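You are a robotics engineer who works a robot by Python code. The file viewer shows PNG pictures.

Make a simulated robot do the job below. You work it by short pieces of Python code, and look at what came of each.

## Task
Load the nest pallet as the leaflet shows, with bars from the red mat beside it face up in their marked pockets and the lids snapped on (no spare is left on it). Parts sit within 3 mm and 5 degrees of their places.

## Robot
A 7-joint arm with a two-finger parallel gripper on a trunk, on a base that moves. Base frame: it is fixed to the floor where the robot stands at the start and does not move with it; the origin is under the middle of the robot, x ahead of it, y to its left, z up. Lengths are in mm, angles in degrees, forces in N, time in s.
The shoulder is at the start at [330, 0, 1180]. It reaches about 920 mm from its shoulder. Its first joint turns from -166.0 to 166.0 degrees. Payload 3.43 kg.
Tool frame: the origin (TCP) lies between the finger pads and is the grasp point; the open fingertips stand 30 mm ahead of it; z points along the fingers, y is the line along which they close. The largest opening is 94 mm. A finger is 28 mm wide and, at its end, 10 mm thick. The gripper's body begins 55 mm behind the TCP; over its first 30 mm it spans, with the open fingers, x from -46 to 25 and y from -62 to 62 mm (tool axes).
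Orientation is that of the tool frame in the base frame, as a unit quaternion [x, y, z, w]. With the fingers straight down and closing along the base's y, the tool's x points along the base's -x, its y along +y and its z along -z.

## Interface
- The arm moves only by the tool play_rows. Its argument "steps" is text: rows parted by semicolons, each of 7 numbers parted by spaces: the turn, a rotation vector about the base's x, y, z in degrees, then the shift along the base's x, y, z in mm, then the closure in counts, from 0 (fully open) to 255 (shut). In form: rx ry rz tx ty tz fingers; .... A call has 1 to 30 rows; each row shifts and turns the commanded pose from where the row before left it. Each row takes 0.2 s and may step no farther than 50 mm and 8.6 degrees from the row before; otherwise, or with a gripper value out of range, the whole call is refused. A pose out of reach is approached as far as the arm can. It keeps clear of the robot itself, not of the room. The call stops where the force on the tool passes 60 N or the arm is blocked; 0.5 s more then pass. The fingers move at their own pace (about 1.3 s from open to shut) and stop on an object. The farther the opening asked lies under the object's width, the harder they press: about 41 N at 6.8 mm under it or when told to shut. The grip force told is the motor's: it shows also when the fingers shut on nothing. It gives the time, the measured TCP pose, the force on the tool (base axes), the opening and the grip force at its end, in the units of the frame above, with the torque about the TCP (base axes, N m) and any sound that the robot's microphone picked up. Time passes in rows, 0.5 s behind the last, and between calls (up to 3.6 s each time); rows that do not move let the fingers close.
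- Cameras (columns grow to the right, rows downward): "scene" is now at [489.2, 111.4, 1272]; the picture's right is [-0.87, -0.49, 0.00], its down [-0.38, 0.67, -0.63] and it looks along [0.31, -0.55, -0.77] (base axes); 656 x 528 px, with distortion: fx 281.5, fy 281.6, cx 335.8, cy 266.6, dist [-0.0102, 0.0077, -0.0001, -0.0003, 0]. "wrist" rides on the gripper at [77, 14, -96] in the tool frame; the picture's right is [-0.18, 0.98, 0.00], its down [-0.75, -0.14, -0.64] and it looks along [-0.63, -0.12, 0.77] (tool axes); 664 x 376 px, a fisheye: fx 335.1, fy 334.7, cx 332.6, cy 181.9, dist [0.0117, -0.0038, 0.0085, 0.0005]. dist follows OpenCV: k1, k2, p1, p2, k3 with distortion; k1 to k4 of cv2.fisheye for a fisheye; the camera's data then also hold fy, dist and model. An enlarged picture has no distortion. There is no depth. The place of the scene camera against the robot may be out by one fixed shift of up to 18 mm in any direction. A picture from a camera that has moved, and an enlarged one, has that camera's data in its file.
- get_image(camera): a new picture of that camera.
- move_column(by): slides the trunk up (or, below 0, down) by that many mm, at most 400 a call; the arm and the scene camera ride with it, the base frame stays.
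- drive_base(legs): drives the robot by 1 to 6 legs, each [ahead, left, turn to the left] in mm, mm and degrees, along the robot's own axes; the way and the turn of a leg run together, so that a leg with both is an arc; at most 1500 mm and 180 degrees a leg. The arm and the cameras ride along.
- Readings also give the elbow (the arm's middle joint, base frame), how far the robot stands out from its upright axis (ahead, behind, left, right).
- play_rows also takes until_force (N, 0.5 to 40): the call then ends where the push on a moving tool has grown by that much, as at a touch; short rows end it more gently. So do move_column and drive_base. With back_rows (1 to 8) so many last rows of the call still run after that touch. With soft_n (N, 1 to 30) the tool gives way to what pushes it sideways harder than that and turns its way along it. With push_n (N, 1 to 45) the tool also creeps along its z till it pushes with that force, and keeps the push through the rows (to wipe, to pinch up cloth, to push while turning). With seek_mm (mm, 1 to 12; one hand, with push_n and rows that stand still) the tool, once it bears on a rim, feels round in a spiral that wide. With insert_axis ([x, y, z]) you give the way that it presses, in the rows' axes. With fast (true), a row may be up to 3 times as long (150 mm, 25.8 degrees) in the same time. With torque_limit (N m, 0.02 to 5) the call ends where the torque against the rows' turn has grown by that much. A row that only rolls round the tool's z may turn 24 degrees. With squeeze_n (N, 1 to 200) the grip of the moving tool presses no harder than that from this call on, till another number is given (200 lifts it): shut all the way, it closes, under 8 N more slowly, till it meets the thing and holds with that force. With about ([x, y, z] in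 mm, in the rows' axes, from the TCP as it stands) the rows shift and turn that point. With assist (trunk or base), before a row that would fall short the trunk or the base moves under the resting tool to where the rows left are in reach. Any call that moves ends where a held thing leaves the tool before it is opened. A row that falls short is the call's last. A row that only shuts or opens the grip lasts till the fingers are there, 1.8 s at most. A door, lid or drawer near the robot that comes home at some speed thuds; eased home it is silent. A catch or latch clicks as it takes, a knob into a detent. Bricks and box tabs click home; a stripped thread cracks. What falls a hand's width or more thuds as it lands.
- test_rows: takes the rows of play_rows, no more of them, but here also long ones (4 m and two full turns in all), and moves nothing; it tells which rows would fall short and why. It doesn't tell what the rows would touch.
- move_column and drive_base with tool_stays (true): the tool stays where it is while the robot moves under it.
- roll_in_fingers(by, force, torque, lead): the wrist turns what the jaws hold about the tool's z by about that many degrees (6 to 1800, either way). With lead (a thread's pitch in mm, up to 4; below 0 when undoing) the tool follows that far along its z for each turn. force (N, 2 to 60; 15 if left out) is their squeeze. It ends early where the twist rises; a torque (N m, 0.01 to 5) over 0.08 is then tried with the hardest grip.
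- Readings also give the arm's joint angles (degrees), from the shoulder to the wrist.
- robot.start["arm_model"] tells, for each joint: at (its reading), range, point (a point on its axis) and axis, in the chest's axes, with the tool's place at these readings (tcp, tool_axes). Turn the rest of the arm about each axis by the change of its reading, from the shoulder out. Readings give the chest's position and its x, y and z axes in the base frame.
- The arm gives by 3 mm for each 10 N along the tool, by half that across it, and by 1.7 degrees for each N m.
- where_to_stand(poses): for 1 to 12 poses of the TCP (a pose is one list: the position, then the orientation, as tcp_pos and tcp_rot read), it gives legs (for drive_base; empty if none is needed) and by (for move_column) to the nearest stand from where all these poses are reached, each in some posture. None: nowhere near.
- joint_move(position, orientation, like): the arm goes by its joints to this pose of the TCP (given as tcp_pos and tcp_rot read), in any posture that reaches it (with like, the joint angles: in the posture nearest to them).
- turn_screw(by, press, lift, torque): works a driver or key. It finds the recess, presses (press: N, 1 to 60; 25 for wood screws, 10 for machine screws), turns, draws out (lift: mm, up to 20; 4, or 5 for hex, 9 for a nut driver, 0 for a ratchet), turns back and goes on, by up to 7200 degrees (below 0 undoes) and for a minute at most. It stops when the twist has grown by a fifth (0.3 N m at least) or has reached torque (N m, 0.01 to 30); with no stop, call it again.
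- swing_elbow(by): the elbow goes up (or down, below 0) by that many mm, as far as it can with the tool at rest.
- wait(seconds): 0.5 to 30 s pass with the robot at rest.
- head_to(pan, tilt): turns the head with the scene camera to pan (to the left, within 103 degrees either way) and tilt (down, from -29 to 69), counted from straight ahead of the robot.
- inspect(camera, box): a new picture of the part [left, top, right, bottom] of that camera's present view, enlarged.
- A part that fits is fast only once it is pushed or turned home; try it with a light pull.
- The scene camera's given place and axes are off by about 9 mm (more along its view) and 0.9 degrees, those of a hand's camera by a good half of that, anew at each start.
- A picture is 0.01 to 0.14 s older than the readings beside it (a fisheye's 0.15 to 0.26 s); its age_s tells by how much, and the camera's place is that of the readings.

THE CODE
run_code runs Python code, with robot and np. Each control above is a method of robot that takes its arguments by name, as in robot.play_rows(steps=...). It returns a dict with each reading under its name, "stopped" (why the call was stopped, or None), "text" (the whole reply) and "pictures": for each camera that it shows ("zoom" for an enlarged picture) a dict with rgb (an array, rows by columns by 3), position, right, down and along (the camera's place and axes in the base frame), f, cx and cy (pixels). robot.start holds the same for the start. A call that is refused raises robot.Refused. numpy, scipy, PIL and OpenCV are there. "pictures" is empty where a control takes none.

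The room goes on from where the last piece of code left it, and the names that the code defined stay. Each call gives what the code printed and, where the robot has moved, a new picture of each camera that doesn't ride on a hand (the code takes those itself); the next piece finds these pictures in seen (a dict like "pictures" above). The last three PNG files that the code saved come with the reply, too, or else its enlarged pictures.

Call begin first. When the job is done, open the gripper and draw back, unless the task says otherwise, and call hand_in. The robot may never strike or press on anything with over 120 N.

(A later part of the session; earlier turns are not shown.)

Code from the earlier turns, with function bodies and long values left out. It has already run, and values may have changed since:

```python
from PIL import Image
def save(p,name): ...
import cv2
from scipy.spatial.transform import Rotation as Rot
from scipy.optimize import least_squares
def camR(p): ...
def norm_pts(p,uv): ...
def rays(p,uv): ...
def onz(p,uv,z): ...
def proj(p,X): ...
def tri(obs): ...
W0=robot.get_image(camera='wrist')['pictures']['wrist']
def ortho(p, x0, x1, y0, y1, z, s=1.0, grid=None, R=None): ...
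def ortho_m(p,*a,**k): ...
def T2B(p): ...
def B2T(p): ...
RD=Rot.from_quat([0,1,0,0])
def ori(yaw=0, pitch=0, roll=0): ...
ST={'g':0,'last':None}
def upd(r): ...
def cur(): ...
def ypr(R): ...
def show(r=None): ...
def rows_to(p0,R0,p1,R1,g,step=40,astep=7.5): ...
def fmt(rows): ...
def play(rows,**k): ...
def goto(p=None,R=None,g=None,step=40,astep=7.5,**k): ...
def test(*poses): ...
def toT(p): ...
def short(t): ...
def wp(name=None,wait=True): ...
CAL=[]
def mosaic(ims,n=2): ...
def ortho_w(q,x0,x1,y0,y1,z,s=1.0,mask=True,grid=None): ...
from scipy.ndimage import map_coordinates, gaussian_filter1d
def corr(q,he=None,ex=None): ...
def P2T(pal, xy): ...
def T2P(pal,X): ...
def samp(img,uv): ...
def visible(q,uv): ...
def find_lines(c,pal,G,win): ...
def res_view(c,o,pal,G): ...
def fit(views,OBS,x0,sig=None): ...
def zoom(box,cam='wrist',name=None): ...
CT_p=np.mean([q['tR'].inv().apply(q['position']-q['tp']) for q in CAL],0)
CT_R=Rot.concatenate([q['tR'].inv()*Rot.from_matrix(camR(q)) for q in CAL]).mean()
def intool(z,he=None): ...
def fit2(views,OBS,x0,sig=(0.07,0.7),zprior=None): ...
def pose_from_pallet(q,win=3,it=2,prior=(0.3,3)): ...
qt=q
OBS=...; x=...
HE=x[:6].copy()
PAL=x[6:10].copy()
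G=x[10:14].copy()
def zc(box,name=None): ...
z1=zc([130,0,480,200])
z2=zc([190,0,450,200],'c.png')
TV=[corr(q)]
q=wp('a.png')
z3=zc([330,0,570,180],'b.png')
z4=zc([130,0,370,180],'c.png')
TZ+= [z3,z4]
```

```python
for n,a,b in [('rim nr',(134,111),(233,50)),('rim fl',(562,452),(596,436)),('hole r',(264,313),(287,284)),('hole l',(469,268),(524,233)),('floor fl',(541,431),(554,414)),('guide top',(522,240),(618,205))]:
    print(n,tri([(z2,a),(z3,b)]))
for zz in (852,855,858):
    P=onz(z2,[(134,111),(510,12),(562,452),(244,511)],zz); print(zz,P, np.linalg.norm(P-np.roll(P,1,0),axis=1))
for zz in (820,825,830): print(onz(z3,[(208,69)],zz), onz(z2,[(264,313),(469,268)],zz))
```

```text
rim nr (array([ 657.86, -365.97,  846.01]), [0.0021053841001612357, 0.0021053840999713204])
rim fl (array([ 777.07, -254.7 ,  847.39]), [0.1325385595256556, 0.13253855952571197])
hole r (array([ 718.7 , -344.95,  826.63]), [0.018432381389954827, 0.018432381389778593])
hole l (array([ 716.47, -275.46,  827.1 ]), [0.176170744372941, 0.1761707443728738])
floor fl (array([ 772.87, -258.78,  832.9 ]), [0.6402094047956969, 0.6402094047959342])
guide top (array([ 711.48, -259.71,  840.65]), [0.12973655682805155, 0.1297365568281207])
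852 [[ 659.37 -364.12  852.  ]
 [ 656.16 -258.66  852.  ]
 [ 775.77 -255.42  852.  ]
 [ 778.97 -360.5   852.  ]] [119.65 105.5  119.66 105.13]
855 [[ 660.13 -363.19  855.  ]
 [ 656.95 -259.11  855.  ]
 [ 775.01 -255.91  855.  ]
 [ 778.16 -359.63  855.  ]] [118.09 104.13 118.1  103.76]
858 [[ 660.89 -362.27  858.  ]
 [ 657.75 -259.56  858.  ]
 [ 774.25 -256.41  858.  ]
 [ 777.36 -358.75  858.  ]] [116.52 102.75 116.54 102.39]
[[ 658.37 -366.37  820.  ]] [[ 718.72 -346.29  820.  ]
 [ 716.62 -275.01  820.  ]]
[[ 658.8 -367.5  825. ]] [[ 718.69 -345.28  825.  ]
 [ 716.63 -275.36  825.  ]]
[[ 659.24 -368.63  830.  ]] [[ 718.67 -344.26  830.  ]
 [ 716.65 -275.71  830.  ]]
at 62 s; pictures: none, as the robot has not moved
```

```python
goto([830,-300,930],ori(0),g=235); goto([830,-300,862]); 
r=play([[0,0,0,0,0,-1.5,235]]*14,until_force=3); show()
q=wp(); print(q['position']-q['tR'].apply(CT_p))
play([[0,0,0,0,0,40,235]]*2); show()
```

```text
STOPPED: stopped in row 9: the force on the tool changed by as much as was asked; the commanded pose now lies on the row's line, as far along as the tool got
t 66.4 p [ 829.59 -300.73  850.7 ] ypr [-0.14  0.03  0.11] F [ 0.27 -0.09  1.2 ] M [-0.03 -0.01  0.  ] w 7.3 gf 0.0 J [-20.0, 61.7, 118.0, 107.8, 126.6, 75.7, 80.2] stop stopped in row 9: the force on the tool changed by as much as was asked; the commanded pose now lies on the row's line, as far along as the tool got {}
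[ 830.82 -300.43  850.59]
t 67.8 p [ 828.97 -302.46  929.4 ] ypr [-0.14 -0.11  0.03] F [0.76 0.03 0.  ] M [-0.05  0.01  0.02] w 7.2 gf 0.1 J [-21.2, 67.8, 112.0, 117.7, 120.1, 82.6, 77.2] stop None {}
at 68 s; pictures: scene
```

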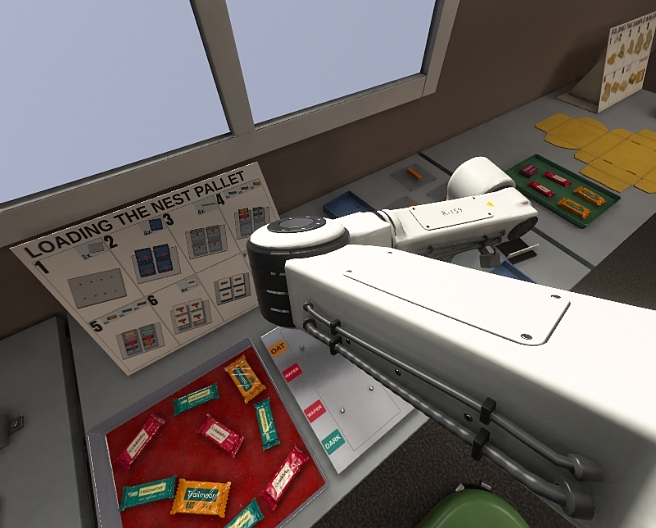

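```python
ZT=820.8
def blue(rgb):
    f=rgb.astype(float); return (f[...,2]-f[...,1])/(f.sum(2)+15)
def green(rgb):
    f=rgb.astype(float); return (f[...,1]-f[...,0])/(f.sum(2)+15)
def poseM(x):  # x=(u,v,z,yaw,pitch,roll)
    return Rot.from_euler('ZYX',x[3:6],degrees=True).as_matrix(),np.array(x[:3],float)
def box_sil(c,x,dim):
    R,t=poseM(x); o=(c['position']-t)@R
    lo=np.array([-dim[0]/2,-dim[1]/2,0]); hi=np.array([dim[0]/2,dim[1]/2,dim[2]])
    E=[]
    for ax in range(3):
        a,b=[i for i in range(3) if i!=ax]
        for sa in (0,1):
            for sb in (0,1):
                fa=(o[a]>hi[a]) if sa else (o[a]<lo[a]); fb=(o[b]>hi[b]) if sb else (o[b]<lo[b])
                if fa!=fb:
                    p0=np.zeros(3); p0[a]=sa; p0[b]=sb; p1=p0.copy(); p1[ax]=1
                    E.append((p0,p1,(hi-lo)[ax]))
    return E
def unit2w(U,x,dim):
    R,t=poseM(x); return ((np.asarray(U)-[.5,.5,0])*dim[:3])@R.T+t
def tray_obs(c,x,dim,win):
    B=cv2.GaussianBlur(blue(c['rgb']),(0,0),0.7); Gn=green(c['rgb'])-B*2>0.1; out=[]
    cen=proj(c,unit2w([[.5,.5,.5]],x,dim))[0]
    for p0,p1,L in box_sil(c,x,dim):
        for s in np.arange(3,L-2.9,3)/L:
            U=p0+(p1-p0)*s; P=unit2w([U,U+(p1-p0)*0.01],x,dim); uv=proj(c,P); d=uv[1]-uv[0]; d/=np.linalg.norm(d); n=np.array([-d[1],d[0]])
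            if n@(uv[0]-cen)<0: n=-n
            pxmm=c['f']/np.linalg.norm(P[0]-c['position']); w=max(win*pxmm,3)
            ts=np.arange(-w,w+.01,0.25); pts=uv[0]+ts[:,None]*n
            if not visible(c,pts).all(): continue
            pr=samp(B,pts)
            if samp(Gn.astype(float),pts).max()>0.5: continue
            g=-gaussian_filter1d(pr,3,order=1,mode='nearest'); i=np.argmax(g)
            a,b=pr[max(i-10,0)],pr[min(i+10,len(pr)-1)]
            if i<3 or i>len(ts)-4 or a<0.09 or b>0.07 or a-b<0.06: continue
            out.append((*U,*pts[i],*n,pxmm))
    holes=[]
    for sy in (-1,1):
        R,t=poseM(x); P=R@[0,sy*35.3,dim[3]/2]+t; uv=proj(c,P); pxmm=c['f']/np.linalg.norm(P-c['position'])
        ring=uv+ (7+win*0.5)*pxmm*np.stack([np.cos(np.arange(24)*np.pi/12),np.sin(np.arange(24)*np.pi/12)],1)
        if not visible(c,ring).all() or samp(B,ring).min()<0.08: continue
        m=np.zeros(B.shape,np.uint8); cv2.fillPoly(m,[np.round(ring).astype(np.int32)],1)
        yy,xx=np.nonzero((m>0)&(B<0.075))
        if len(xx)>0.25*np.pi*(5*pxmm)**2: holes.append((sy,xx.mean(),yy.mean(),pxmm))
    return np.array(out).reshape(-1,8),np.array(holes).reshape(-1,4)
def tray_res(c,ob,x,dim):
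    e,h=ob; R,t=poseM(x)
    r=((proj(c,unit2w(e[:,:3],x,dim))-e[:,3:5])*e[:,5:7]).sum(1)/e[:,7] if len(e) else np.zeros(0)
    rh=[(proj(c,R@[0,sy*35.3,dim[3]/2]+t)[0]-(a,b))/k*2 for sy,a,b,k in h]
    return np.concatenate([r]+rh)
def draw_tray(c,x,dim,ob=None):
    im=c['rgb'].copy()
    for p0,p1,L in box_sil(c,x,dim):
        uv=proj(c,unit2w(p0+(p1-p0)*np.linspace(0,1,10)[:,None],x,dim)); cv2.polylines(im,[np.round(uv*8).astype(np.int32)],False,(255,0,0),1,cv2.LINE_AA,3)
    R,t=poseM(x); a=np.linspace(0,2*np.pi,30)
    for sy in (-1,1):
        uv=proj(c,np.stack([5*np.cos(a),sy*35.3+5*np.sin(a),0*a+dim[3]],1)@R.T+t); cv2.polylines(im,[np.round(uv*8).astype(np.int32)],False,(255,0,0),1,cv2.LINE_AA,3)
    if ob is not None:
        for e in ob[0]: cv2.circle(im,(int(round(e[3])),int(round(e[4]))),1,(255,255,0),-1)
    return im
DIM=np.array([123,108,26,4.])
XT=[np.array([717.6,-310.2,ZT,-1.7,0,0]),None]
P=onz(z4,[(367,323),(588,275)],ZT+4); d=P[1]-P[0]; XT[1]=np.array([*P.mean(0)[:2],ZT,np.degrees(np.arctan2(d[1],d[0]))-90,0,0]); XT[0][3]=1.7; print(XT, np.linalg.norm(d))
VV=[(z2,0),(z3,0),(z4,1),(TV[0],0),(TV[0],1),(TV[1],0),(TV[1],1)]; grp=[0,1,1,0,0,1,1]
y=np.r_[DIM,XT[0][[0,1,3]],XT[1][[0,1,3]],np.zeros(12)]
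def unpack(y): return y[:4],[np.array([y[4+3*i],y[5+3*i],ZT,y[6+3*i],0,0]) for i in (0,1)],y[10:].reshape(2,6)
def shift(c,ex): return corr(c,np.zeros(6),ex)
for win in (4,2,1.5):
    dim,xs,ex=unpack(y); obs=[tray_obs(shift(c,ex[g]),xs[i],dim,win) for (c,i),g in zip(VV,grp)]
    def f(y):
        dim,xs,ex=unpack(y)
        return np.concatenate([tray_res(shift(c,ex[g]),o,xs[i],dim)/0.2 for (c,i),o,g in zip(VV,obs,grp)]+[(ex/[.07,.07,.07,.7,.7,.7]).ravel()])
    s=least_squares(f,y,loss='soft_l1'); y=s.x; print(y,[(len(o[0]),len(o[1])) for o in obs],np.median(abs(s.fun))*.2)
DIM,XT,ex=unpack(y)
Image.fromarray(mosaic([draw_tray(shift(c,ex[g]),XT[i],DIM,o) for (c,i),o,g in list(zip(VV,obs,grp))[:2]])).save('a.png')
```

```text
[array([ 717.6, -310.2,  820.8,    1.7,    0. ,    0. ]), array([ 708.44, -463.93,  820.8 ,    1.56,    0.  ,    0.  ])] 70.25288390793786
[ 125.04  110.27   23.13    0.39  718.06 -311.15    1.81  708.26 -466.37    1.36   -0.41   -0.03    0.11    0.34    1.23    0.92   -0.16   -0.05
   -0.09   -0.34   -1.23    0.43] [(150, 2), (58, 2), (108, 2), (56, 1), (132, 1), (36, 2), (67, 2)] 0.12695935343712417
[ 125.02  110.32   23.08    0.22  718.31 -311.3     1.81  708.46 -466.51    1.34   -0.44   -0.1     0.12    0.28    1.25    0.84   -0.18   -0.09
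   -0.11   -0.28   -1.25    0.33] [(150, 2), (61, 2), (121, 2), (79, 1), (131, 1), (52, 2), (84, 2)] 0.13174819535929966
[ 125.03  110.34   23.06    0.22  718.28 -311.31    1.82  708.44 -466.53    1.33   -0.44   -0.1     0.12    0.27    1.25    0.83   -0.19   -0.08
   -0.11   -0.27   -1.25    0.34] [(150, 2), (62, 2), (123, 2), (79, 1), (131, 1), (52, 2), (84, 2)] 0.1322515819490663
at 68 s; pictures: a.png
```

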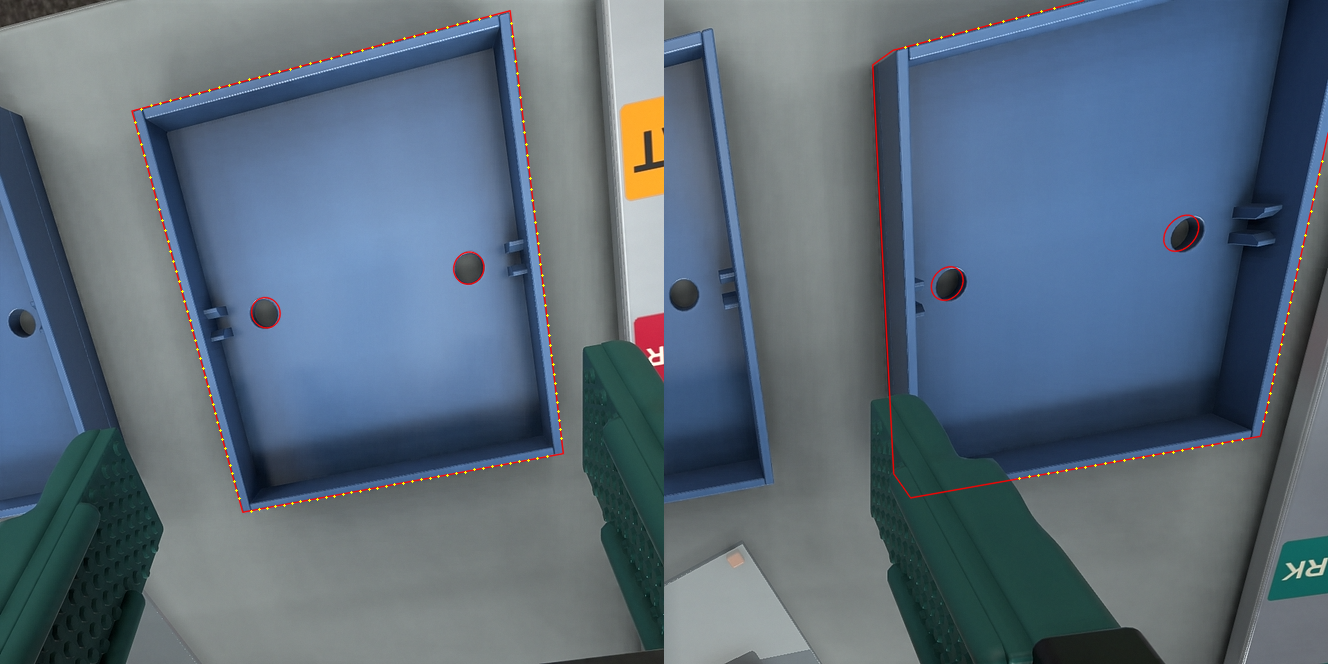

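```python
def gw(w): return int(round(255*(1-w/94.)))
print(test(([779,-309,905],ori(91.8)),([779,-309,860],ori(91.8)),([779,-309,905],ori(91.8)),([783,-129,905],ori(90.5)),([783,-129,872],ori(90.5))))
goto([779,-309,905],ori(91.8),g=gw(24)); q=wp('a.png'); show(); TV.append(corr(q))
z5=zc([300,40,560,260],'b.png')
```

```text
every row is in reach
t 71.2 p [ 779.5  -306.91  904.6 ] ypr [91.57  0.25  0.03] F [-0.26  0.32  1.5 ] M [-0.   -0.02 -0.03] w 24.4 gf 0.0 J [-26.6, 47.1, 108.3, 120.0, 135.4, 97.9, -9.0] stop None {}
at 71 s; pictures: scene, a.png, b.png
```

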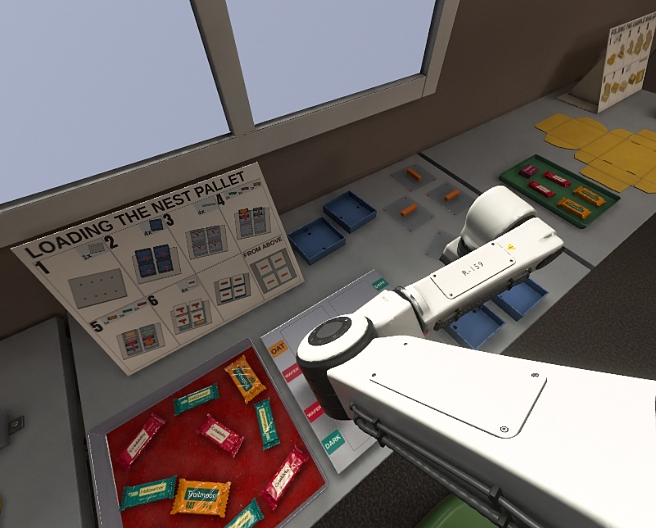

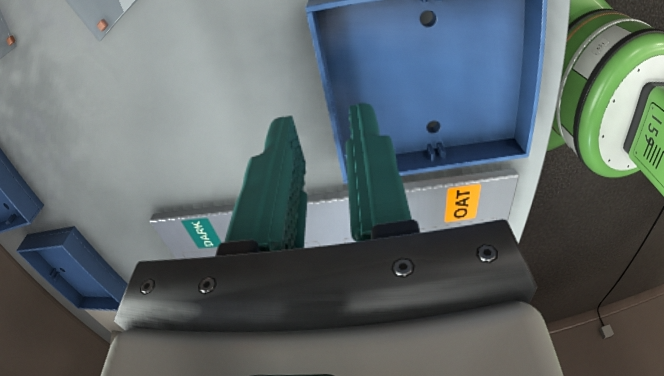

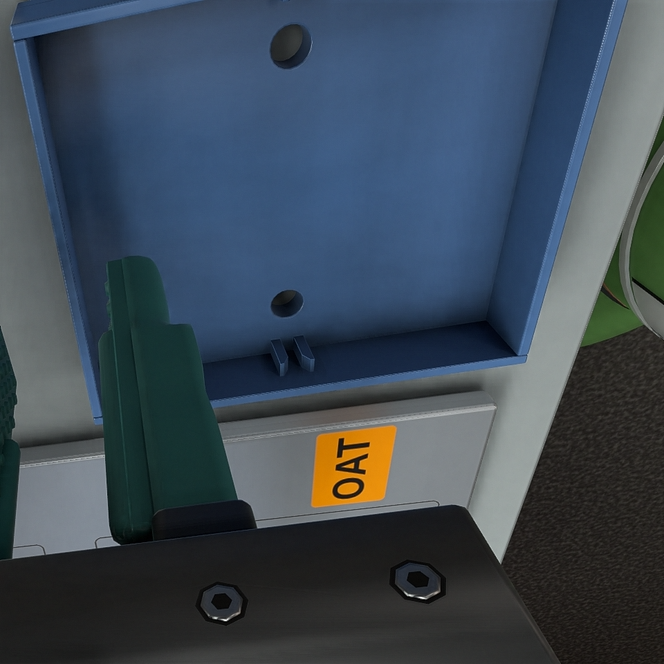

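```python
sg={'A':(-1,-1),'B':(-1,1),'C':(1,1),'D':(1,-1)}
PT=[(0,'rA',134,111),(0,'rB',510,12),(0,'rC',562,452),(0,'rD',244,511),(0,'fA',166,131),(0,'fB',494,48),(0,'fC',541,431),(0,'hr',264,313),(0,'hl',469,268),
(1,'rA',233,50),(1,'rC',596,436),(1,'bA',208,69),(1,'fC',554,414),(1,'hr',287,284),(1,'hl',524,233),
(2,'rB',526,362),(2,'rC',93,423),(2,'rD',12,13),(2,'fB',487,321),(2,'hr',291,46),(2,'hl',287,302)]
cams=[z2,z3,z5]
def mp(n,d):
    L,W,H,tf,tw,hs=d
    if n[0]=='h': return np.array([0,hs/2*(1 if n[1]=='l' else -1),tf])
    a,b=sg[n[1]]
    return {'r':np.array([a*L/2,b*W/2,H]),'b':np.array([a*L/2,b*W/2,0]),'f':np.array([a*(L/2-tw),b*(W/2-tw),tf])}[n[0]]
def f(y):
    R,t=poseM([y[6],y[7],ZT,y[8],0,0]); ex=y[9:].reshape(3,6)
    r=[(proj(shift(cams[i],ex[i]),R@mp(n,y[:6])+t)[0]-(a,b))/1.0 for i,n,a,b in PT]
    return np.concatenate(r+[(ex/[.07,.07,.07,.7,.7,.7]).ravel(),[(y[5]-70.6)/0.4]])
s=least_squares(f,np.r_[123,108,27,5,3,70.6,718,-311,1.8,np.zeros(18)],loss='soft_l1'); y=s.x
print(y[:9],np.sqrt(np.diag(np.linalg.inv(s.jac.T@s.jac)))[:9]); print(y[9:].reshape(3,6)); print(s.fun[:42])
```

```text
[ 122.15  108.02   26.94    7.98    2.6    69.16  717.37 -310.59    1.6 ] [0.72 0.67 1.07 1.19 0.23 0.55 0.48 0.59 0.09]
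[[-0.01  0.   -0.02 -0.14 -0.37  1.04]
 [-0.    0.02 -0.03 -0.15  0.2  -0.02]
 [-0.02 -0.03  0.05  0.31  0.14 -0.27]]
[-0.48 -0.06 -0.08  0.9   0.25 -0.25 -1.29 -0.65 -0.15  0.43  0.5  -0.44  2.49  2.86 -0.17 -0.56 -0.21 -0.28 -0.34  0.05 -0.03  0.13  0.17 -1.73
 -4.87 -0.97  1.07  0.42  0.59  1.81 -0.42 -0.07  1.37  0.08 -3.06  4.65 -1.05 -0.98  1.51 -3.42  0.56  0.54]
at 71 s; pictures: none, as the robot has not moved
```

```python
DIM=np.array([123,108.5,27,7.5])
import inspect as _i
def est():
    # tool position averaged from the TCP reading and the camera's place
    q=wp(wait=False); R=Rot.from_matrix(camR(q))*CT_R.inv()
    return (q['position']-R.apply(CT_p)+q['tp'])/2, Rot.concatenate([R,q['tR']]).mean([3,1])
def go(p=None,R=None,g=None,step=40,astep=7.5,**k):
    p0,R0=est()
    if g is not None: ST['g']=g
    return play(rows_to(p0,R0,p0 if p is None else p,R0 if R is None else R,ST['g'],step,astep),**k)
def rel(d,yaw=0,step=40,g=None,**k):
    if g is not None: ST['g']=g
    return play(rows_to(np.zeros(3),Rot.identity(),d,Rot.from_euler('z',yaw,degrees=True),ST['g'],step),**k)
def grip(g,**k):
    ST['g']=g; return play([[0,0,0,0,0,0,g]],**k)
go([777.5,-308.9,885],ori(91.6)); show()
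go([777.5,-308.9,863],ori(91.6),step=6,until_force=4); show()
grip(255,squeeze_n=30); show()
rel([0,0,8],step=4); show()
rel([0,0,37],step=15); q=wp('a.png'); show()
```

```text
t 71.8 p [ 775.86 -309.97  886.5 ] ypr [91.57  0.16 -0.03] F [-0.67  0.01  0.9 ] M [0.01 0.04 0.  ] w 24.4 gf 0.1 J [-26.3, 46.3, 110.1, 117.5, 136.9, 95.6, -8.6] stop None {}
t 73.2 p [ 778.83 -309.    862.2 ] ypr [91.57 -0.45 -0.15] F [0.02 0.89 1.1 ] M [ 0.01 -0.03 -0.05] w 24.4 gf 0.0 J [-26.1, 45.7, 111.9, 114.2, 138.6, 92.8, -7.8] stop None {}
t 74.6 p [ 779.32 -308.88  862.7 ] ypr [91.57 -0.35 -0.09] F [0.5  0.57 0.9 ] M [-0.04  0.04 -0.02] w 2.5 gf 36.6 J [-26.0, 45.7, 111.8, 114.1, 138.4, 92.8, -7.7] stop None {}
t 75.6 p [ 778.86 -307.44  871.  ] ypr [91.57 -0.38 -0.25] F [-0.01 -0.67 -1.8 ] M [ 0.04 -0.16  0.02] w 2.5 gf 25.7 J [-26.1, 46.2, 111.4, 115.4, 138.0, 93.7, -8.2] stop None {}
t 77.1 p [ 780.69 -309.67  906.4 ] ypr [91.57 -0.38 -0.25] F [-0.28 -0.8  -2.3 ] M [ 0.04 -0.09  0.01] w 2.5 gf 25.1 J [-25.2, 49.0, 108.6, 120.1, 134.2, 97.3, -10.9] stop None {}
at 77 s; pictures: scene, a.png
```

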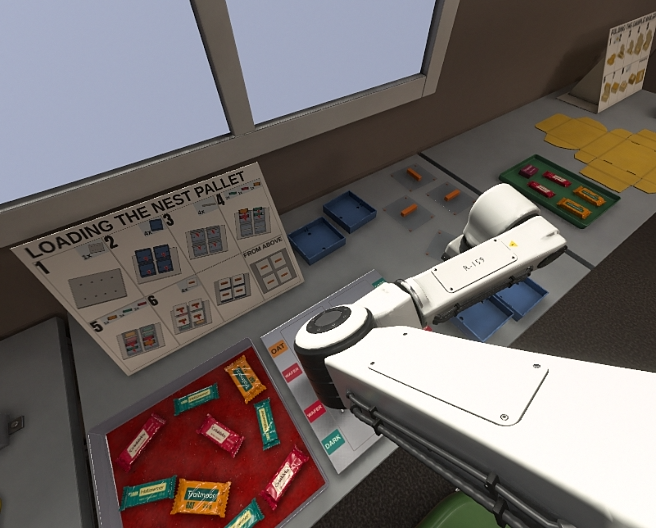

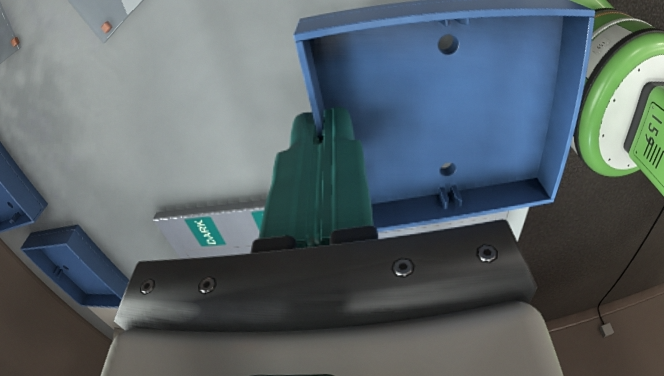

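```python
GM=np.zeros((376,664),np.uint8)
cv2.fillPoly(GM,[np.array([(95,376),(110,310),(115,260),(130,245),(240,236),(395,218),(495,198),(545,198),(557,225),(552,260),(545,300),(568,376)])],255)
BODY=None
def visible(q,uv):
    h,w=q['rgb'].shape[:2]
    ok=(uv[:,0]>2)&(uv[:,0]<w-3)&(uv[:,1]>2)&(uv[:,1]<h-3)
    if 'bm' not in q:
        if q.get('model')=='fisheye': q['bm']=GM>0
        else:
            yy,xx=np.mgrid[0:h,0:w]; n=np.stack([(xx-q['cx'])/q['f'],(yy-q['cy'])/q['f'],np.ones_like(xx)],-1).reshape(-1,3)
            f=dict(W0); f['position']=np.zeros(3); f['right'],f['down'],f['along']=np.eye(3)
            u=proj(f,n); q['bm']=(map_coordinates(GM,[u[:,1],u[:,0]],order=0,mode='nearest')>0).reshape(h,w)
    ok&=map_coordinates(q['bm'].astype(np.uint8),[uv[:,1],uv[:,0]],order=0,mode='nearest')==0
    return ok
_find_lines=find_lines
def find_lines(c,pal,G,win):
    o=_find_lines(c,pal,G,win)
    if not len(o): return o.reshape(0,5)
    f=cv2.GaussianBlur(c['rgb'],(0,0),1).astype(float); sat=(f.max(2)-f.min(2))/(f.max(2)+10)
    k=int(2*round(4*c['f']/335)+1)
    bad=cv2.dilate(((sat>0.25)|(f.max(2)<50)).astype(np.uint8),np.ones((k,k),np.uint8))
    return o[samp(bad.astype(float),o[:,3:5])<0.1]
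src=None
def tray_res(c,ob,x,dim):
    e,h=ob; R,t=poseM(x)
    r=((proj(c,unit2w(e[:,:3],x,dim))-e[:,3:5])*e[:,5:7]).sum(1)/e[:,7]+0.25 if len(e) else np.zeros(0)
    rh=[(proj(c,R@[0,sy*35.0,dim[3]/2]+t)[0]-(a,b))/k*2 for sy,a,b,k in h]
    return np.concatenate([r]+rh)
def fit_tray(cs,x0,sig=(5,5,1,3,1,1),wins=(4,2,1.2)):
    x=np.array(x0,float); x0=x.copy()
    for win in wins:
        obs=[tray_obs(c,x,DIM,win) for c in cs]
        s=least_squares(lambda x:np.concatenate([tray_res(c,o,x,DIM)/0.25 for c,o in zip(cs,obs)]+[(x-x0)/sig]),x,loss='soft_l1'); x=s.x
    print('tray',x,'n',[(len(o[0]),len(o[1])) for o in obs],'res',round(np.median(abs(s.fun))*.25,2),'sd',np.sqrt(np.diag(np.linalg.inv(s.jac.T@s.jac))))
    return x,obs
def toolpose(q):  # from the camera's own data
    R=Rot.from_matrix(camR(q))*CT_R.inv(); return q['position']-R.apply(CT_p),R
def held_guess(q,off,yaw):
    p,R=toolpose(q); Rx=R*RD.inv()*Rot.from_euler('z',yaw,degrees=True)
    return np.r_[p+R.apply(off),Rx.as_euler('ZYX',degrees=True)]
z=zc([290,0,600,230]); 
x0=held_guess(q,[0,60.2,42],-90); print(x0)
xh,obs=fit_tray([corr(q),z],x0,sig=(3,3,2,2,2,2))
Image.fromarray(draw_tray(z,xh,DIM,obs[1])).save('a.png')
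```

```text
[ 718.41 -310.53  864.92    1.74   -0.39    0.21]
tray [ 718.35 -309.46  862.66    1.92    0.06    0.24] n [(37, 1), (43, 1)] res 0.09 sd [0.27 0.19 0.73 0.19 0.84 0.23]
at 77 s; pictures: a.png
```

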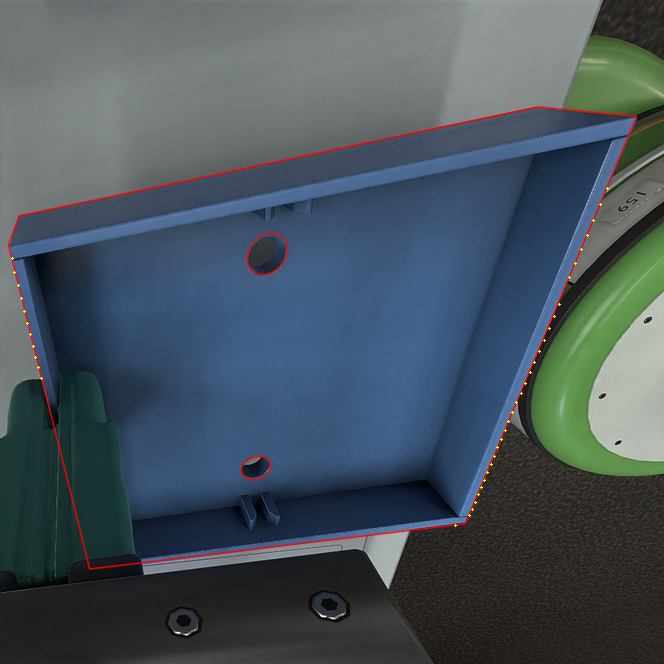

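```python
def tray_obs(c,x,dim,win):
    B=cv2.GaussianBlur(blue(c['rgb']),(0,0),0.7); Gn=green(c['rgb'])-B*2>0.1; out=[]
    cen=proj(c,unit2w([[.5,.5,.5]],x,dim))[0]
    for p0,p1,L in box_sil(c,x,dim):
        for s in np.arange(3,L-2.9,3)/L:
            U=p0+(p1-p0)*s; P=unit2w([U,U+(p1-p0)*0.01],x,dim); uv=proj(c,P); d=uv[1]-uv[0]; d/=np.linalg.norm(d); n=np.array([-d[1],d[0]])
            if n@(uv[0]-cen)<0: n=-n
            pxmm=c['f']/np.linalg.norm(P[0]-c['position']); w=max(win*pxmm,3)
            ts=np.arange(-w,w+.01,0.25); pts=uv[0]+ts[:,None]*n
            if not visible(c,pts).all(): continue
            pr=samp(B,pts)
            if samp(Gn.astype(float),pts).max()>0.5: continue
            g=-gaussian_filter1d(pr,3,order=1,mode='nearest'); i=np.argmax(g)
            a,b=pr[max(i-10,0)],pr[min(i+10,len(pr)-1)]
            if i<3 or i>len(ts)-4 or a<0.05 or b>0.06 or a-b<0.04: continue
            out.append((*U,*pts[i],*n,pxmm))
    return np.array(out).reshape(-1,8),np.zeros((0,4))
xh,obs=fit_tray([corr(q),z],x0,sig=(3,3,2,2,2,2))
x0[2]=toolpose(q)[0][2]-41.7
def f(y):
    x=y[:6]; dim=np.r_[y[6:9],7.5]; R,t=poseM(x)
    hr=[(proj(z,R@[0,sy*y[9]/2,y[10]]+t)[0]-uv)/1.0 for sy,uv in ((-1,(267.5,254)),(1,(256.5,467.5)))]
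    return np.concatenate([tray_res(c,o,x,dim)/0.25 for c,o in zip([corr(q),z],obs)]+hr+[(x-x0)/(3,3,.7,2,1,1),(y[6:]-[123,108.5,27,70.3,7.5])/[1,1,1,.4,1]])
s=least_squares(f,np.r_[xh,DIM[:3],70,7.5],loss='soft_l1'); print(s.x)
```

```text
tray [ 718.5  -309.38  863.34    1.83   -0.83    0.31] n [(56, 0), (90, 0)] res 0.05 sd [0.12 0.06 0.38 0.09 0.44 0.12]
[ 718.84 -309.93  863.98    1.82   -0.9     0.3   122.13  107.63   27.27   70.18    7.35]
at 77 s; pictures: none, as the robot has not moved
```

```python
DIM=np.array([122.1,107.6,27.3,7.35])
CU,CV=(G[0]+G[1])/2,(G[2]+G[3])/2
def place(su,sv): return P2T(PAL,[su*CU,sv*CV])[0]
def pallet_ex(cs,wins=(4,1.5),prior=(0.15,1.0),priorxy=3):
    ex=np.zeros(6)
    for win in wins:
        os_=[find_lines(shift(c,ex),PAL,G,win) for c in cs]
        s=least_squares(lambda e:np.concatenate([res_view(shift(c,e),o,PAL,G)/0.15 for c,o in zip(cs,os_) if len(o)]+[e/np.array([prior[0]]*2+[0.4,priorxy,priorxy,prior[1]])]),ex,loss='soft_l1'); ex=s.x
    print('pallet ex',ex,'n',[(int((o[:,0]==0).sum()),int((o[:,0]==1).sum())) for o in os_],'res',round(np.median(abs(s.fun))*.15,2))
    return ex
def in_hand(q,x):
    p,R=toolpose(q); Rm,t=poseM(x); return R.inv().apply(t-p), R.inv()*Rot.from_matrix(Rm)
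def from_hand(q,h):
    p,R=toolpose(q); return np.r_[p+R.apply(h[0]),(R*h[1]).as_euler('ZYX',degrees=True)]
HND=in_hand(q,s.x[:6]); print(HND[0])
def move_held(target,yaw,level=False,**k):
    p0,R0=est(); Ro=R0*HND[1]; e=Ro.as_euler('ZYX',degrees=True)
    R1=Rot.from_euler('z',yaw,degrees=True)*HND[1].inv() if level else Rot.from_euler('z',(yaw-e[0]+180)%360-180,degrees=True)*R0
    return play(rows_to(p0,R0,np.asarray(target)-R1.apply(HND[0]),R1,ST['g'],k.pop('step',30)),**k)
def meas_tray(tg,box=(290,0,600,230),box2=(60,0,330,230),name='a.png'):
    q=wp(); z=zc(box); zb=zc(box2); c=corr(q)
    ex=pallet_ex([c,z,zb])
    x0=from_hand(q,HND); x0[:3]+=ex[3:]
    x,obs=fit_tray([shift(c,ex),shift(z,ex)],x0,sig=(2,2,0.7,1,0.7,0.7),wins=(2.5,1.2))
    err=np.r_[tg[:2]-x[:2],x[2]-PAL[2],(PAL[3]-x[3]+90)%180-90]
    print('to go du,dv; height; dyaw',err)
    Image.fromarray(mosaic([zb['rgb'],draw_tray(shift(z,ex),x,DIM,obs[1])])).save(name)
    return err
tg=place(-1,-1); print(tg)
move_held([tg[0],tg[1],864],PAL[3],level=True); show()
move_held(tg+[0,0,17],PAL[3],level=True); show()
err=meas_tray(tg)
```

```text
[-0.58 59.76 42.95]
[ 722.61 -130.05  832.91]
t 78.9 p [ 782.81 -130.65  908.  ] ypr [90.49 -0.18  0.7 ] F [-0.05 -0.36 -0.9 ] M [ 0.01 -0.12  0.03] w 2.5 gf 25.0 J [-57.6, 59.7, 125.3, 133.4, 134.6, 89.2, 3.3] stop None {}
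t 79.6 p [ 782.3  -129.35  890.6 ] ypr [90.49  0.33  0.76] F [-0.28 -0.8  -1.5 ] M [-0.02 -0.11  0.01] w 2.5 gf 25.4 J [-57.9, 59.1, 127.0, 131.2, 136.0, 86.9, 4.3] stop None {}
pallet ex [ 0.02  0.14 -0.03 -0.6  -0.35  0.74] n [(14, 28), (0, 11), (14, 28)] res 0.11
tray [ 722.82 -130.21  849.5     0.63    0.19   -0.24] n [(61, 0), (66, 0)] res 0.08 sd [0.1  0.06 0.3  0.07 0.36 0.12]
to go du,dv; height; dyaw [-0.21  0.16 16.6  -0.07]
at 80 s; pictures: scene, a.png
```

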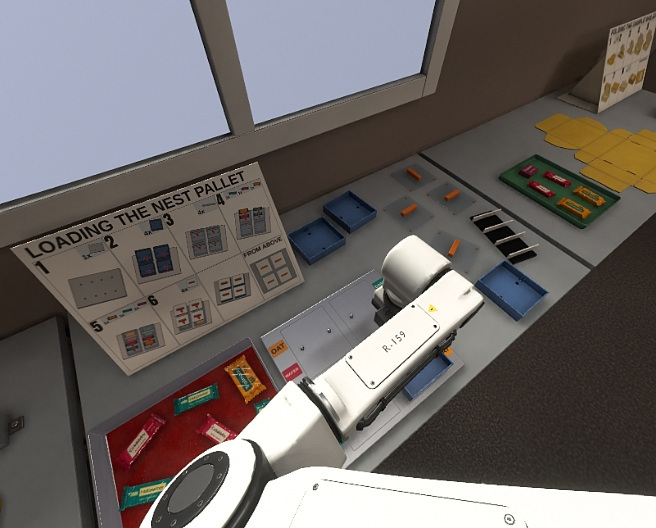

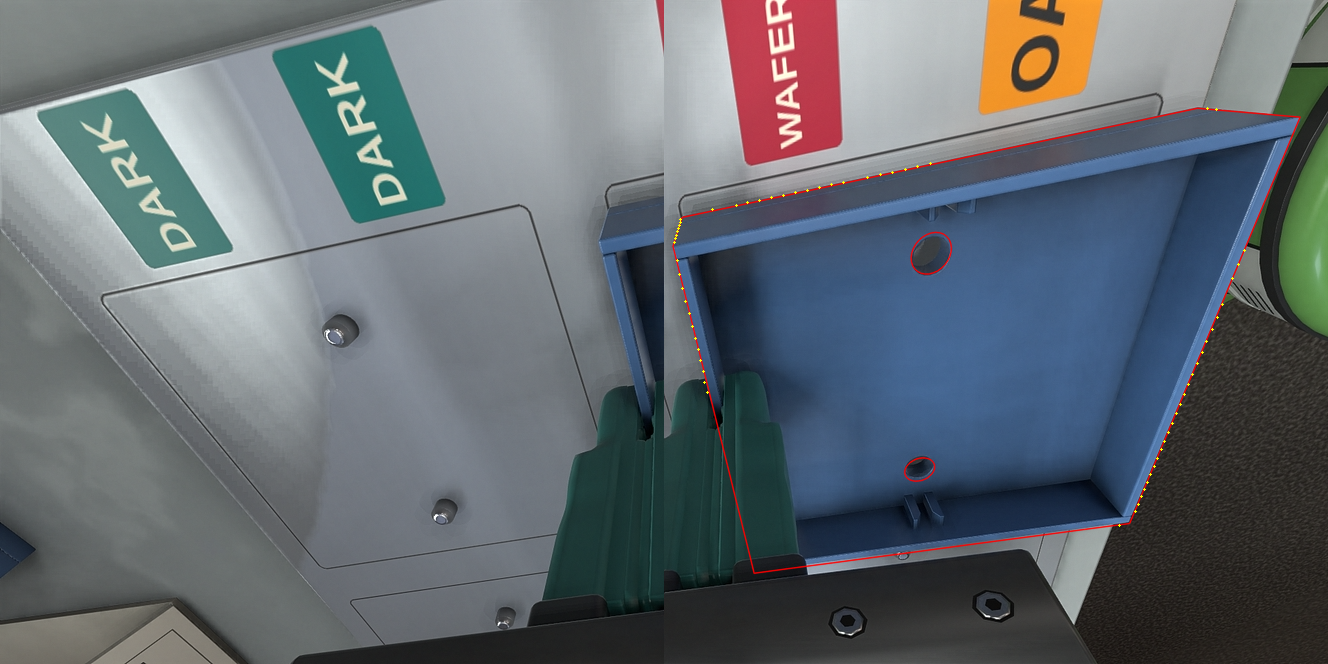

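```python
rel([err[0],err[1],-6],step=3,until_force=4); show()
rel([0,0,-14],step=2,until_force=5); show()
err=meas_tray(tg)
```

```text
t 81.1 p [ 783.36 -130.17  884.8 ] ypr [90.49  0.39  0.66] F [ 0.33  0.71 -1.4 ] M [ 0.02 -0.1   0.  ] w 2.5 gf 24.9 J [-57.9, 58.8, 127.6, 130.3, 136.4, 86.1, 4.5] stop None {}
STOPPED: stopped in row 6: the force on the tool changed by as much as was asked; the commanded pose now lies on the row's line, as far along as the tool got
t 82.9 p [ 783.5 -130.   876.6] ypr [90.49  0.39  0.66] F [ 0.68  0.66 -1.6 ] M [ 0.02 -0.11  0.  ] w 2.5 gf 25.0 J [-57.9, 58.5, 128.3, 129.2, 137.1, 85.1, 4.8] stop stopped in row 6: the force on the tool changed by as much as was asked; the commanded pose now lies on the row's line, as far along as the tool got {}
pallet ex [-0.03  0.1   0.06  1.61 -0.31  0.55] n [(14, 20), (0, 11), (14, 20)] res 0.09
tray [ 723.65 -129.54  835.22    0.36    0.27   -0.37] n [(67, 0), (65, 0)] res 0.13 sd [0.12 0.08 0.3  0.11 0.35 0.15]
to go du,dv; height; dyaw [-1.04 -0.51  2.31  0.2 ]
at 83 s; pictures: scene, a.png
```

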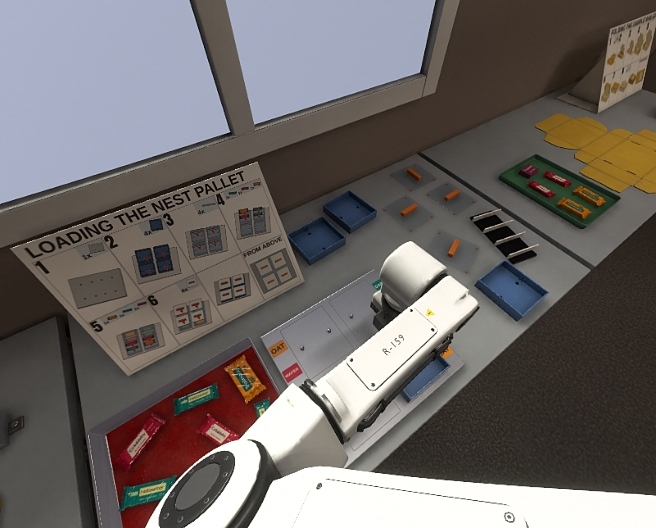

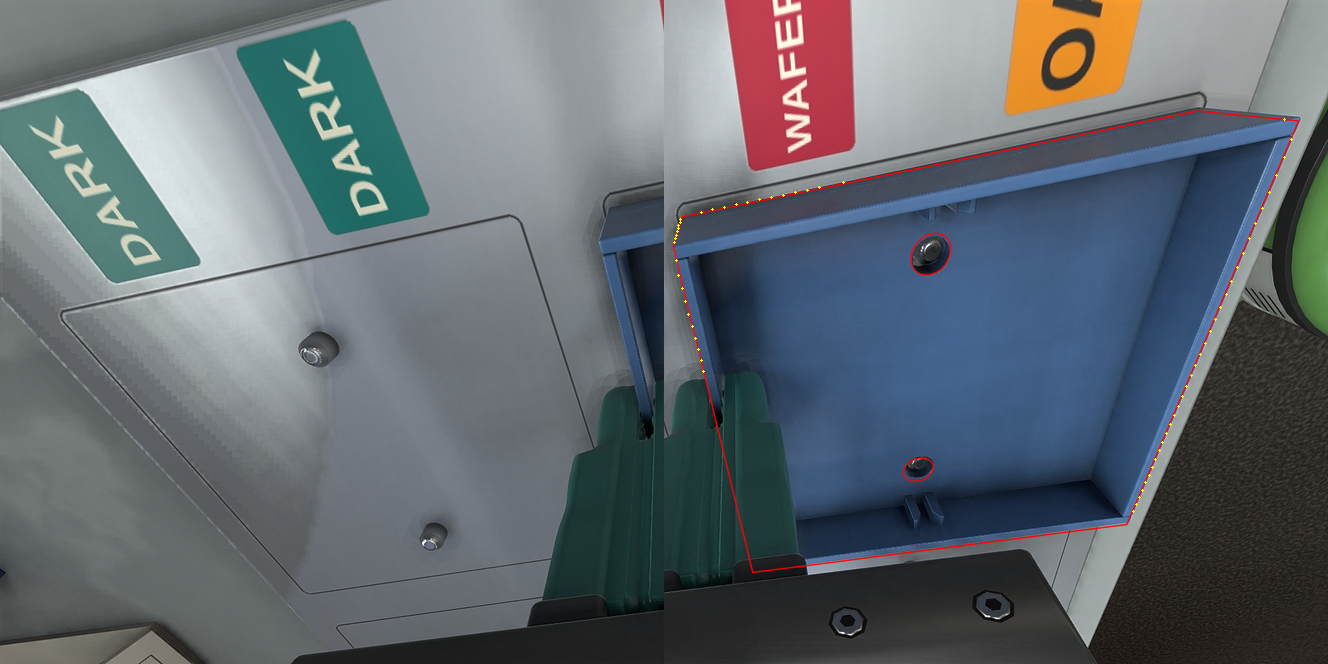

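```python
rel([-0.7,-0.3,-3],step=1); upd(robot.wait(seconds=0.5)); show()
grip(gw(14)); show()
rel([0,0,35],step=12); show()
q=wp(); z=zc((290,0,600,230)); zb=zc((60,0,330,230)); ex=pallet_ex([corr(q),z,zb])
x,obs=fit_tray([shift(corr(q),ex),shift(z,ex)],np.r_[tg,PAL[3],0,0],sig=(2,2,2,1,1,1)); print(tg)
Image.fromarray(draw_tray(shift(z,ex),x,DIM,obs[1])).save('a.png')
```

```text
t 84.7 p [ 783.42 -129.15  876.4 ] ypr [90.39 -0.25  0.39] F [1.57 0.19 5.4 ] M [ 0.34 -0.18 -0.07] w 2.5 gf 25.2 J [-57.4, 58.4, 128.6, 129.1, 137.6, 85.5, 4.4] stop None {}
t 85.9 p [ 783.65 -129.15  876.2 ] ypr [90.39 -0.18  0.29] F [0.18 0.09 0.  ] M [ 0.   -0.03 -0.02] w 13.4 gf 0.1 J [-57.4, 58.5, 128.7, 129.1, 137.8, 85.5, 4.3] stop None {}
t 86.9 p [ 783.22 -130.57  908.9 ] ypr [90.33  0.2   0.54] F [ 0.88 -0.69 -0.2 ] M [-0.01 -0.04  0.03] w 13.4 gf 0.1 J [-57.5, 60.6, 125.6, 133.7, 134.2, 88.2, 3.0] stop None {}
pallet ex [-0.04 -0.02  0.03  0.92 -0.16 -0.82] n [(17, 25), (2, 11), (15, 25)] res 0.12
tray [ 722.94 -129.87  833.64    0.66    0.25   -0.47] n [(96, 0), (113, 0)] res 0.13 sd [0.04 0.04 0.09 0.04 0.12 0.08]
[ 722.61 -130.05  832.91]
at 87 s; pictures: scene, a.png
```

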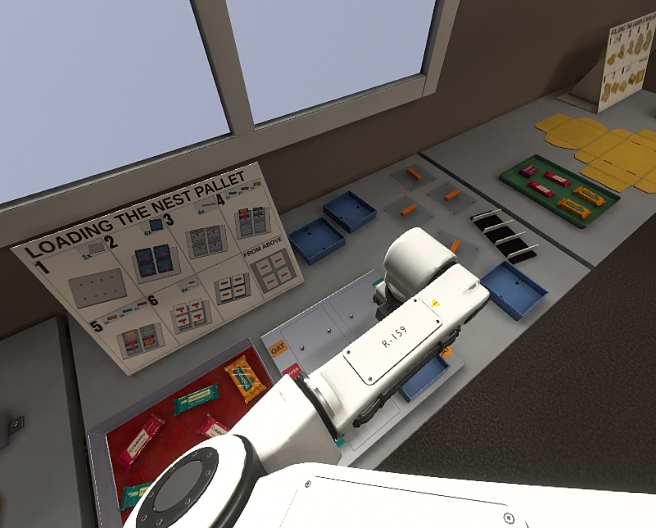

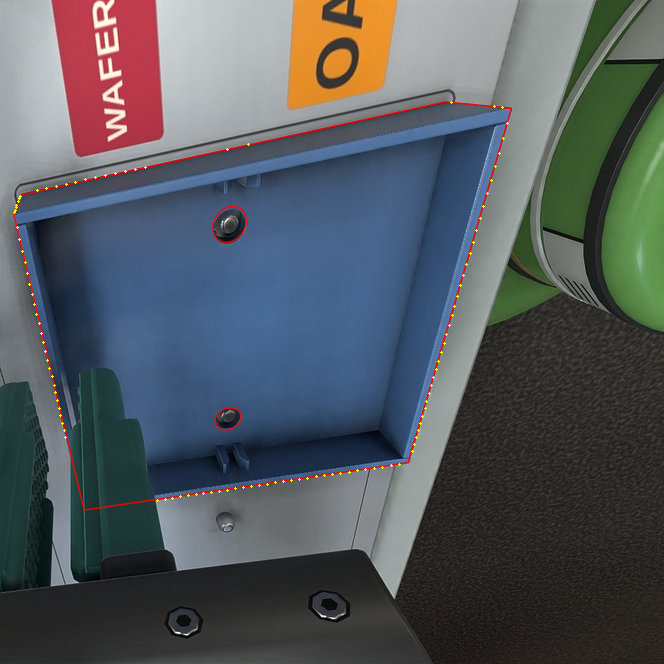

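```python
TRAYS={(-1,-1):x.copy()}
def pick_tray(x0,side,name='a.png',hover=905):
    # side=+1: far wall, -1: near wall
    global HND
    def gp(x): R,t=poseM(x); return R@[side*59.75,0,0]+t
    g=gp(x0); go([g[0],g[1],hover],ori(90+x0[3]),g=gw(24))
    box=(290,0,600,230) if side>0 else (50,0,360,230)
    q=wp(); z=zc(box)
    x,obs=fit_tray([corr(q),z],x0,sig=(5,5,0.5,3,0.2,0.2),wins=(6,3,1.5))
    Image.fromarray(draw_tray(z,x,DIM,obs[1])).save(name)
    p,R=toolpose(q); g=gp(x)
    return x,np.r_[g[:2]-p[:2],863-est()[0][2]],90+x[3]-ypr(R)[0]
print(test(([770,-465,925],ori(91.3)),([770,-465,863],ori(91.3)),([770,-465,925],ori(91.3)),([790,-130,925],ori(90.5)),([781,2,925],ori(90.5)),([781,2,875],ori(90.5))))
go([780,-300,920],ori(91))
x,d,dy=pick_tray(np.array([708.2,-466,ZT,1.3,0,0]),1); print(d,dy); show()
```

```text
every row is in reach
tray [ 707.12 -463.89  821.05    1.52    0.27   -0.48] n [(104, 0), (144, 0)] res 0.13 sd [0.05 0.03 0.1  0.04 0.14 0.09]
[ -0.07   2.34 -40.82] 0.04887398922181774
t 90.9 p [ 767.92 -465.07  903.4 ] ypr [91.32  0.12 -0.19] F [ 0.82  0.61 -0.4 ] M [ 0.03 -0.01 -0.02] w 23.4 gf 0.1 J [6.2, 51.1, 93.2, 98.3, 129.1, 92.8, -16.3] stop None {}
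at 91 s; pictures: scene, a.png
```

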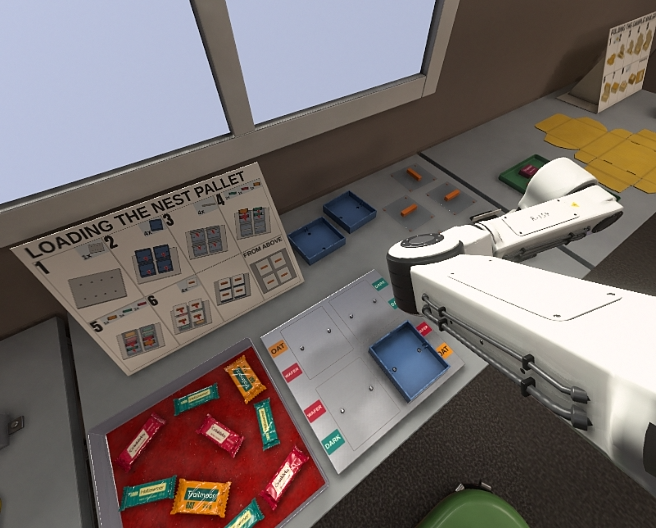

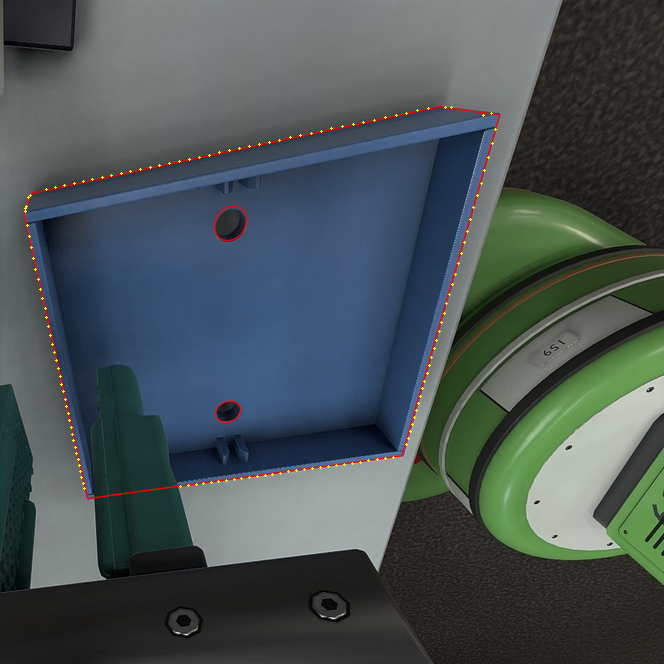

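```python
def grab_tray(d,dy,side,lift=60):
    global HND
    rel([d[0],d[1],d[2]+20],dy,step=15); r=rel([0,0,-20],step=5,until_force=4); show()
    assert not r['stopped']
    grip(255,squeeze_n=30); zg=est()[0][2]; show()
    rel([0,0,8],step=4); rel([0,0,lift-8],step=18)
    q=wp(); z=zc((290,0,600,230) if side>0 else (40,0,350,230)); show()
    x0=held_guess(q,[0,side*59.75,zg-ZT+0.5],-90)
    x,obs=fit_tray([corr(q),z],x0,sig=(3,3,1,2,1,1))
    HND=in_hand(q,x); print('in hand',HND[0])
    Image.fromarray(draw_tray(z,x,DIM,obs[1])).save('b.png')
grab_tray(d,dy,1)
tg=place(-1,1)
move_held([730,-130,882],PAL[3],level=True); move_held([tg[0],tg[1],882],PAL[3],level=True); show()
move_held(tg+[0,0,17],PAL[3],level=True,step=12); show()
err=meas_tray(tg)
```

```text
t 92.8 p [ 768.92 -464.15  861.2 ] ypr [91.32  0.12 -0.19] F [-0.1  -0.49  0.6 ] M [-0.01 -0.    0.01] w 23.4 gf 0.0 J [6.7, 49.1, 95.7, 93.1, 131.3, 87.7, -14.4] stop None {}
t 95.3 p [ 769.1  -464.07  861.3 ] ypr [91.41  0.    0.  ] F [-1.11  0.47  1.2 ] M [-0.    0.01  0.  ] w 2.6 gf 25.4 J [6.6, 49.1, 95.7, 93.1, 131.2, 87.7, -14.3] stop None {}
t 97.7 p [ 769.21 -462.9   923.4 ] ypr [91.32  0.06 -0.1 ] F [-0.68 -0.43 -1.9 ] M [-0.02 -0.1  -0.01] w 2.6 gf 24.9 J [5.7, 52.0, 91.9, 101.0, 127.9, 95.3, -17.1] stop None {}
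tray [ 708.11 -462.66  880.4     1.42   -0.67    0.07] n [(46, 0), (78, 0)] res 0.05 sd [0.1  0.05 0.3  0.07 0.36 0.16]
in hand [-0.35 59.81 42.37]
t 101.8 p [781.9    0.65 923.4 ] ypr [90.75  0.1   0.47] F [ 0.18 -0.14 -2.4 ] M [ 0.03 -0.08  0.04] w 2.6 gf 25.1 J [-76.5, 70.5, 127.8, 136.6, 130.6, 81.1, 19.0] stop None {}
t 102.8 p [779.66   0.25 891.6 ] ypr [90.24  0.07  0.32] F [-0.17  0.58 -2.6 ] M [-0.04 -0.12  0.05] w 2.6 gf 25.1 J [-76.9, 67.8, 131.6, 132.6, 134.8, 78.7, 20.6] stop None {}
pallet ex [-0.02  0.13  0.15  0.98 -2.13  0.67] n [(18, 22), (0, 11), (16, 26)] res 0.09
tray [720.07   0.29 850.34   0.39  -0.13   0.17] n [(65, 0), (61, 0)] res 0.06 sd [0.1  0.06 0.3  0.07 0.35 0.1 ]
to go du,dv; height; dyaw [ 1.26  1.15 17.43  0.17]
at 103 s; pictures: scene, b.png, a.png
```

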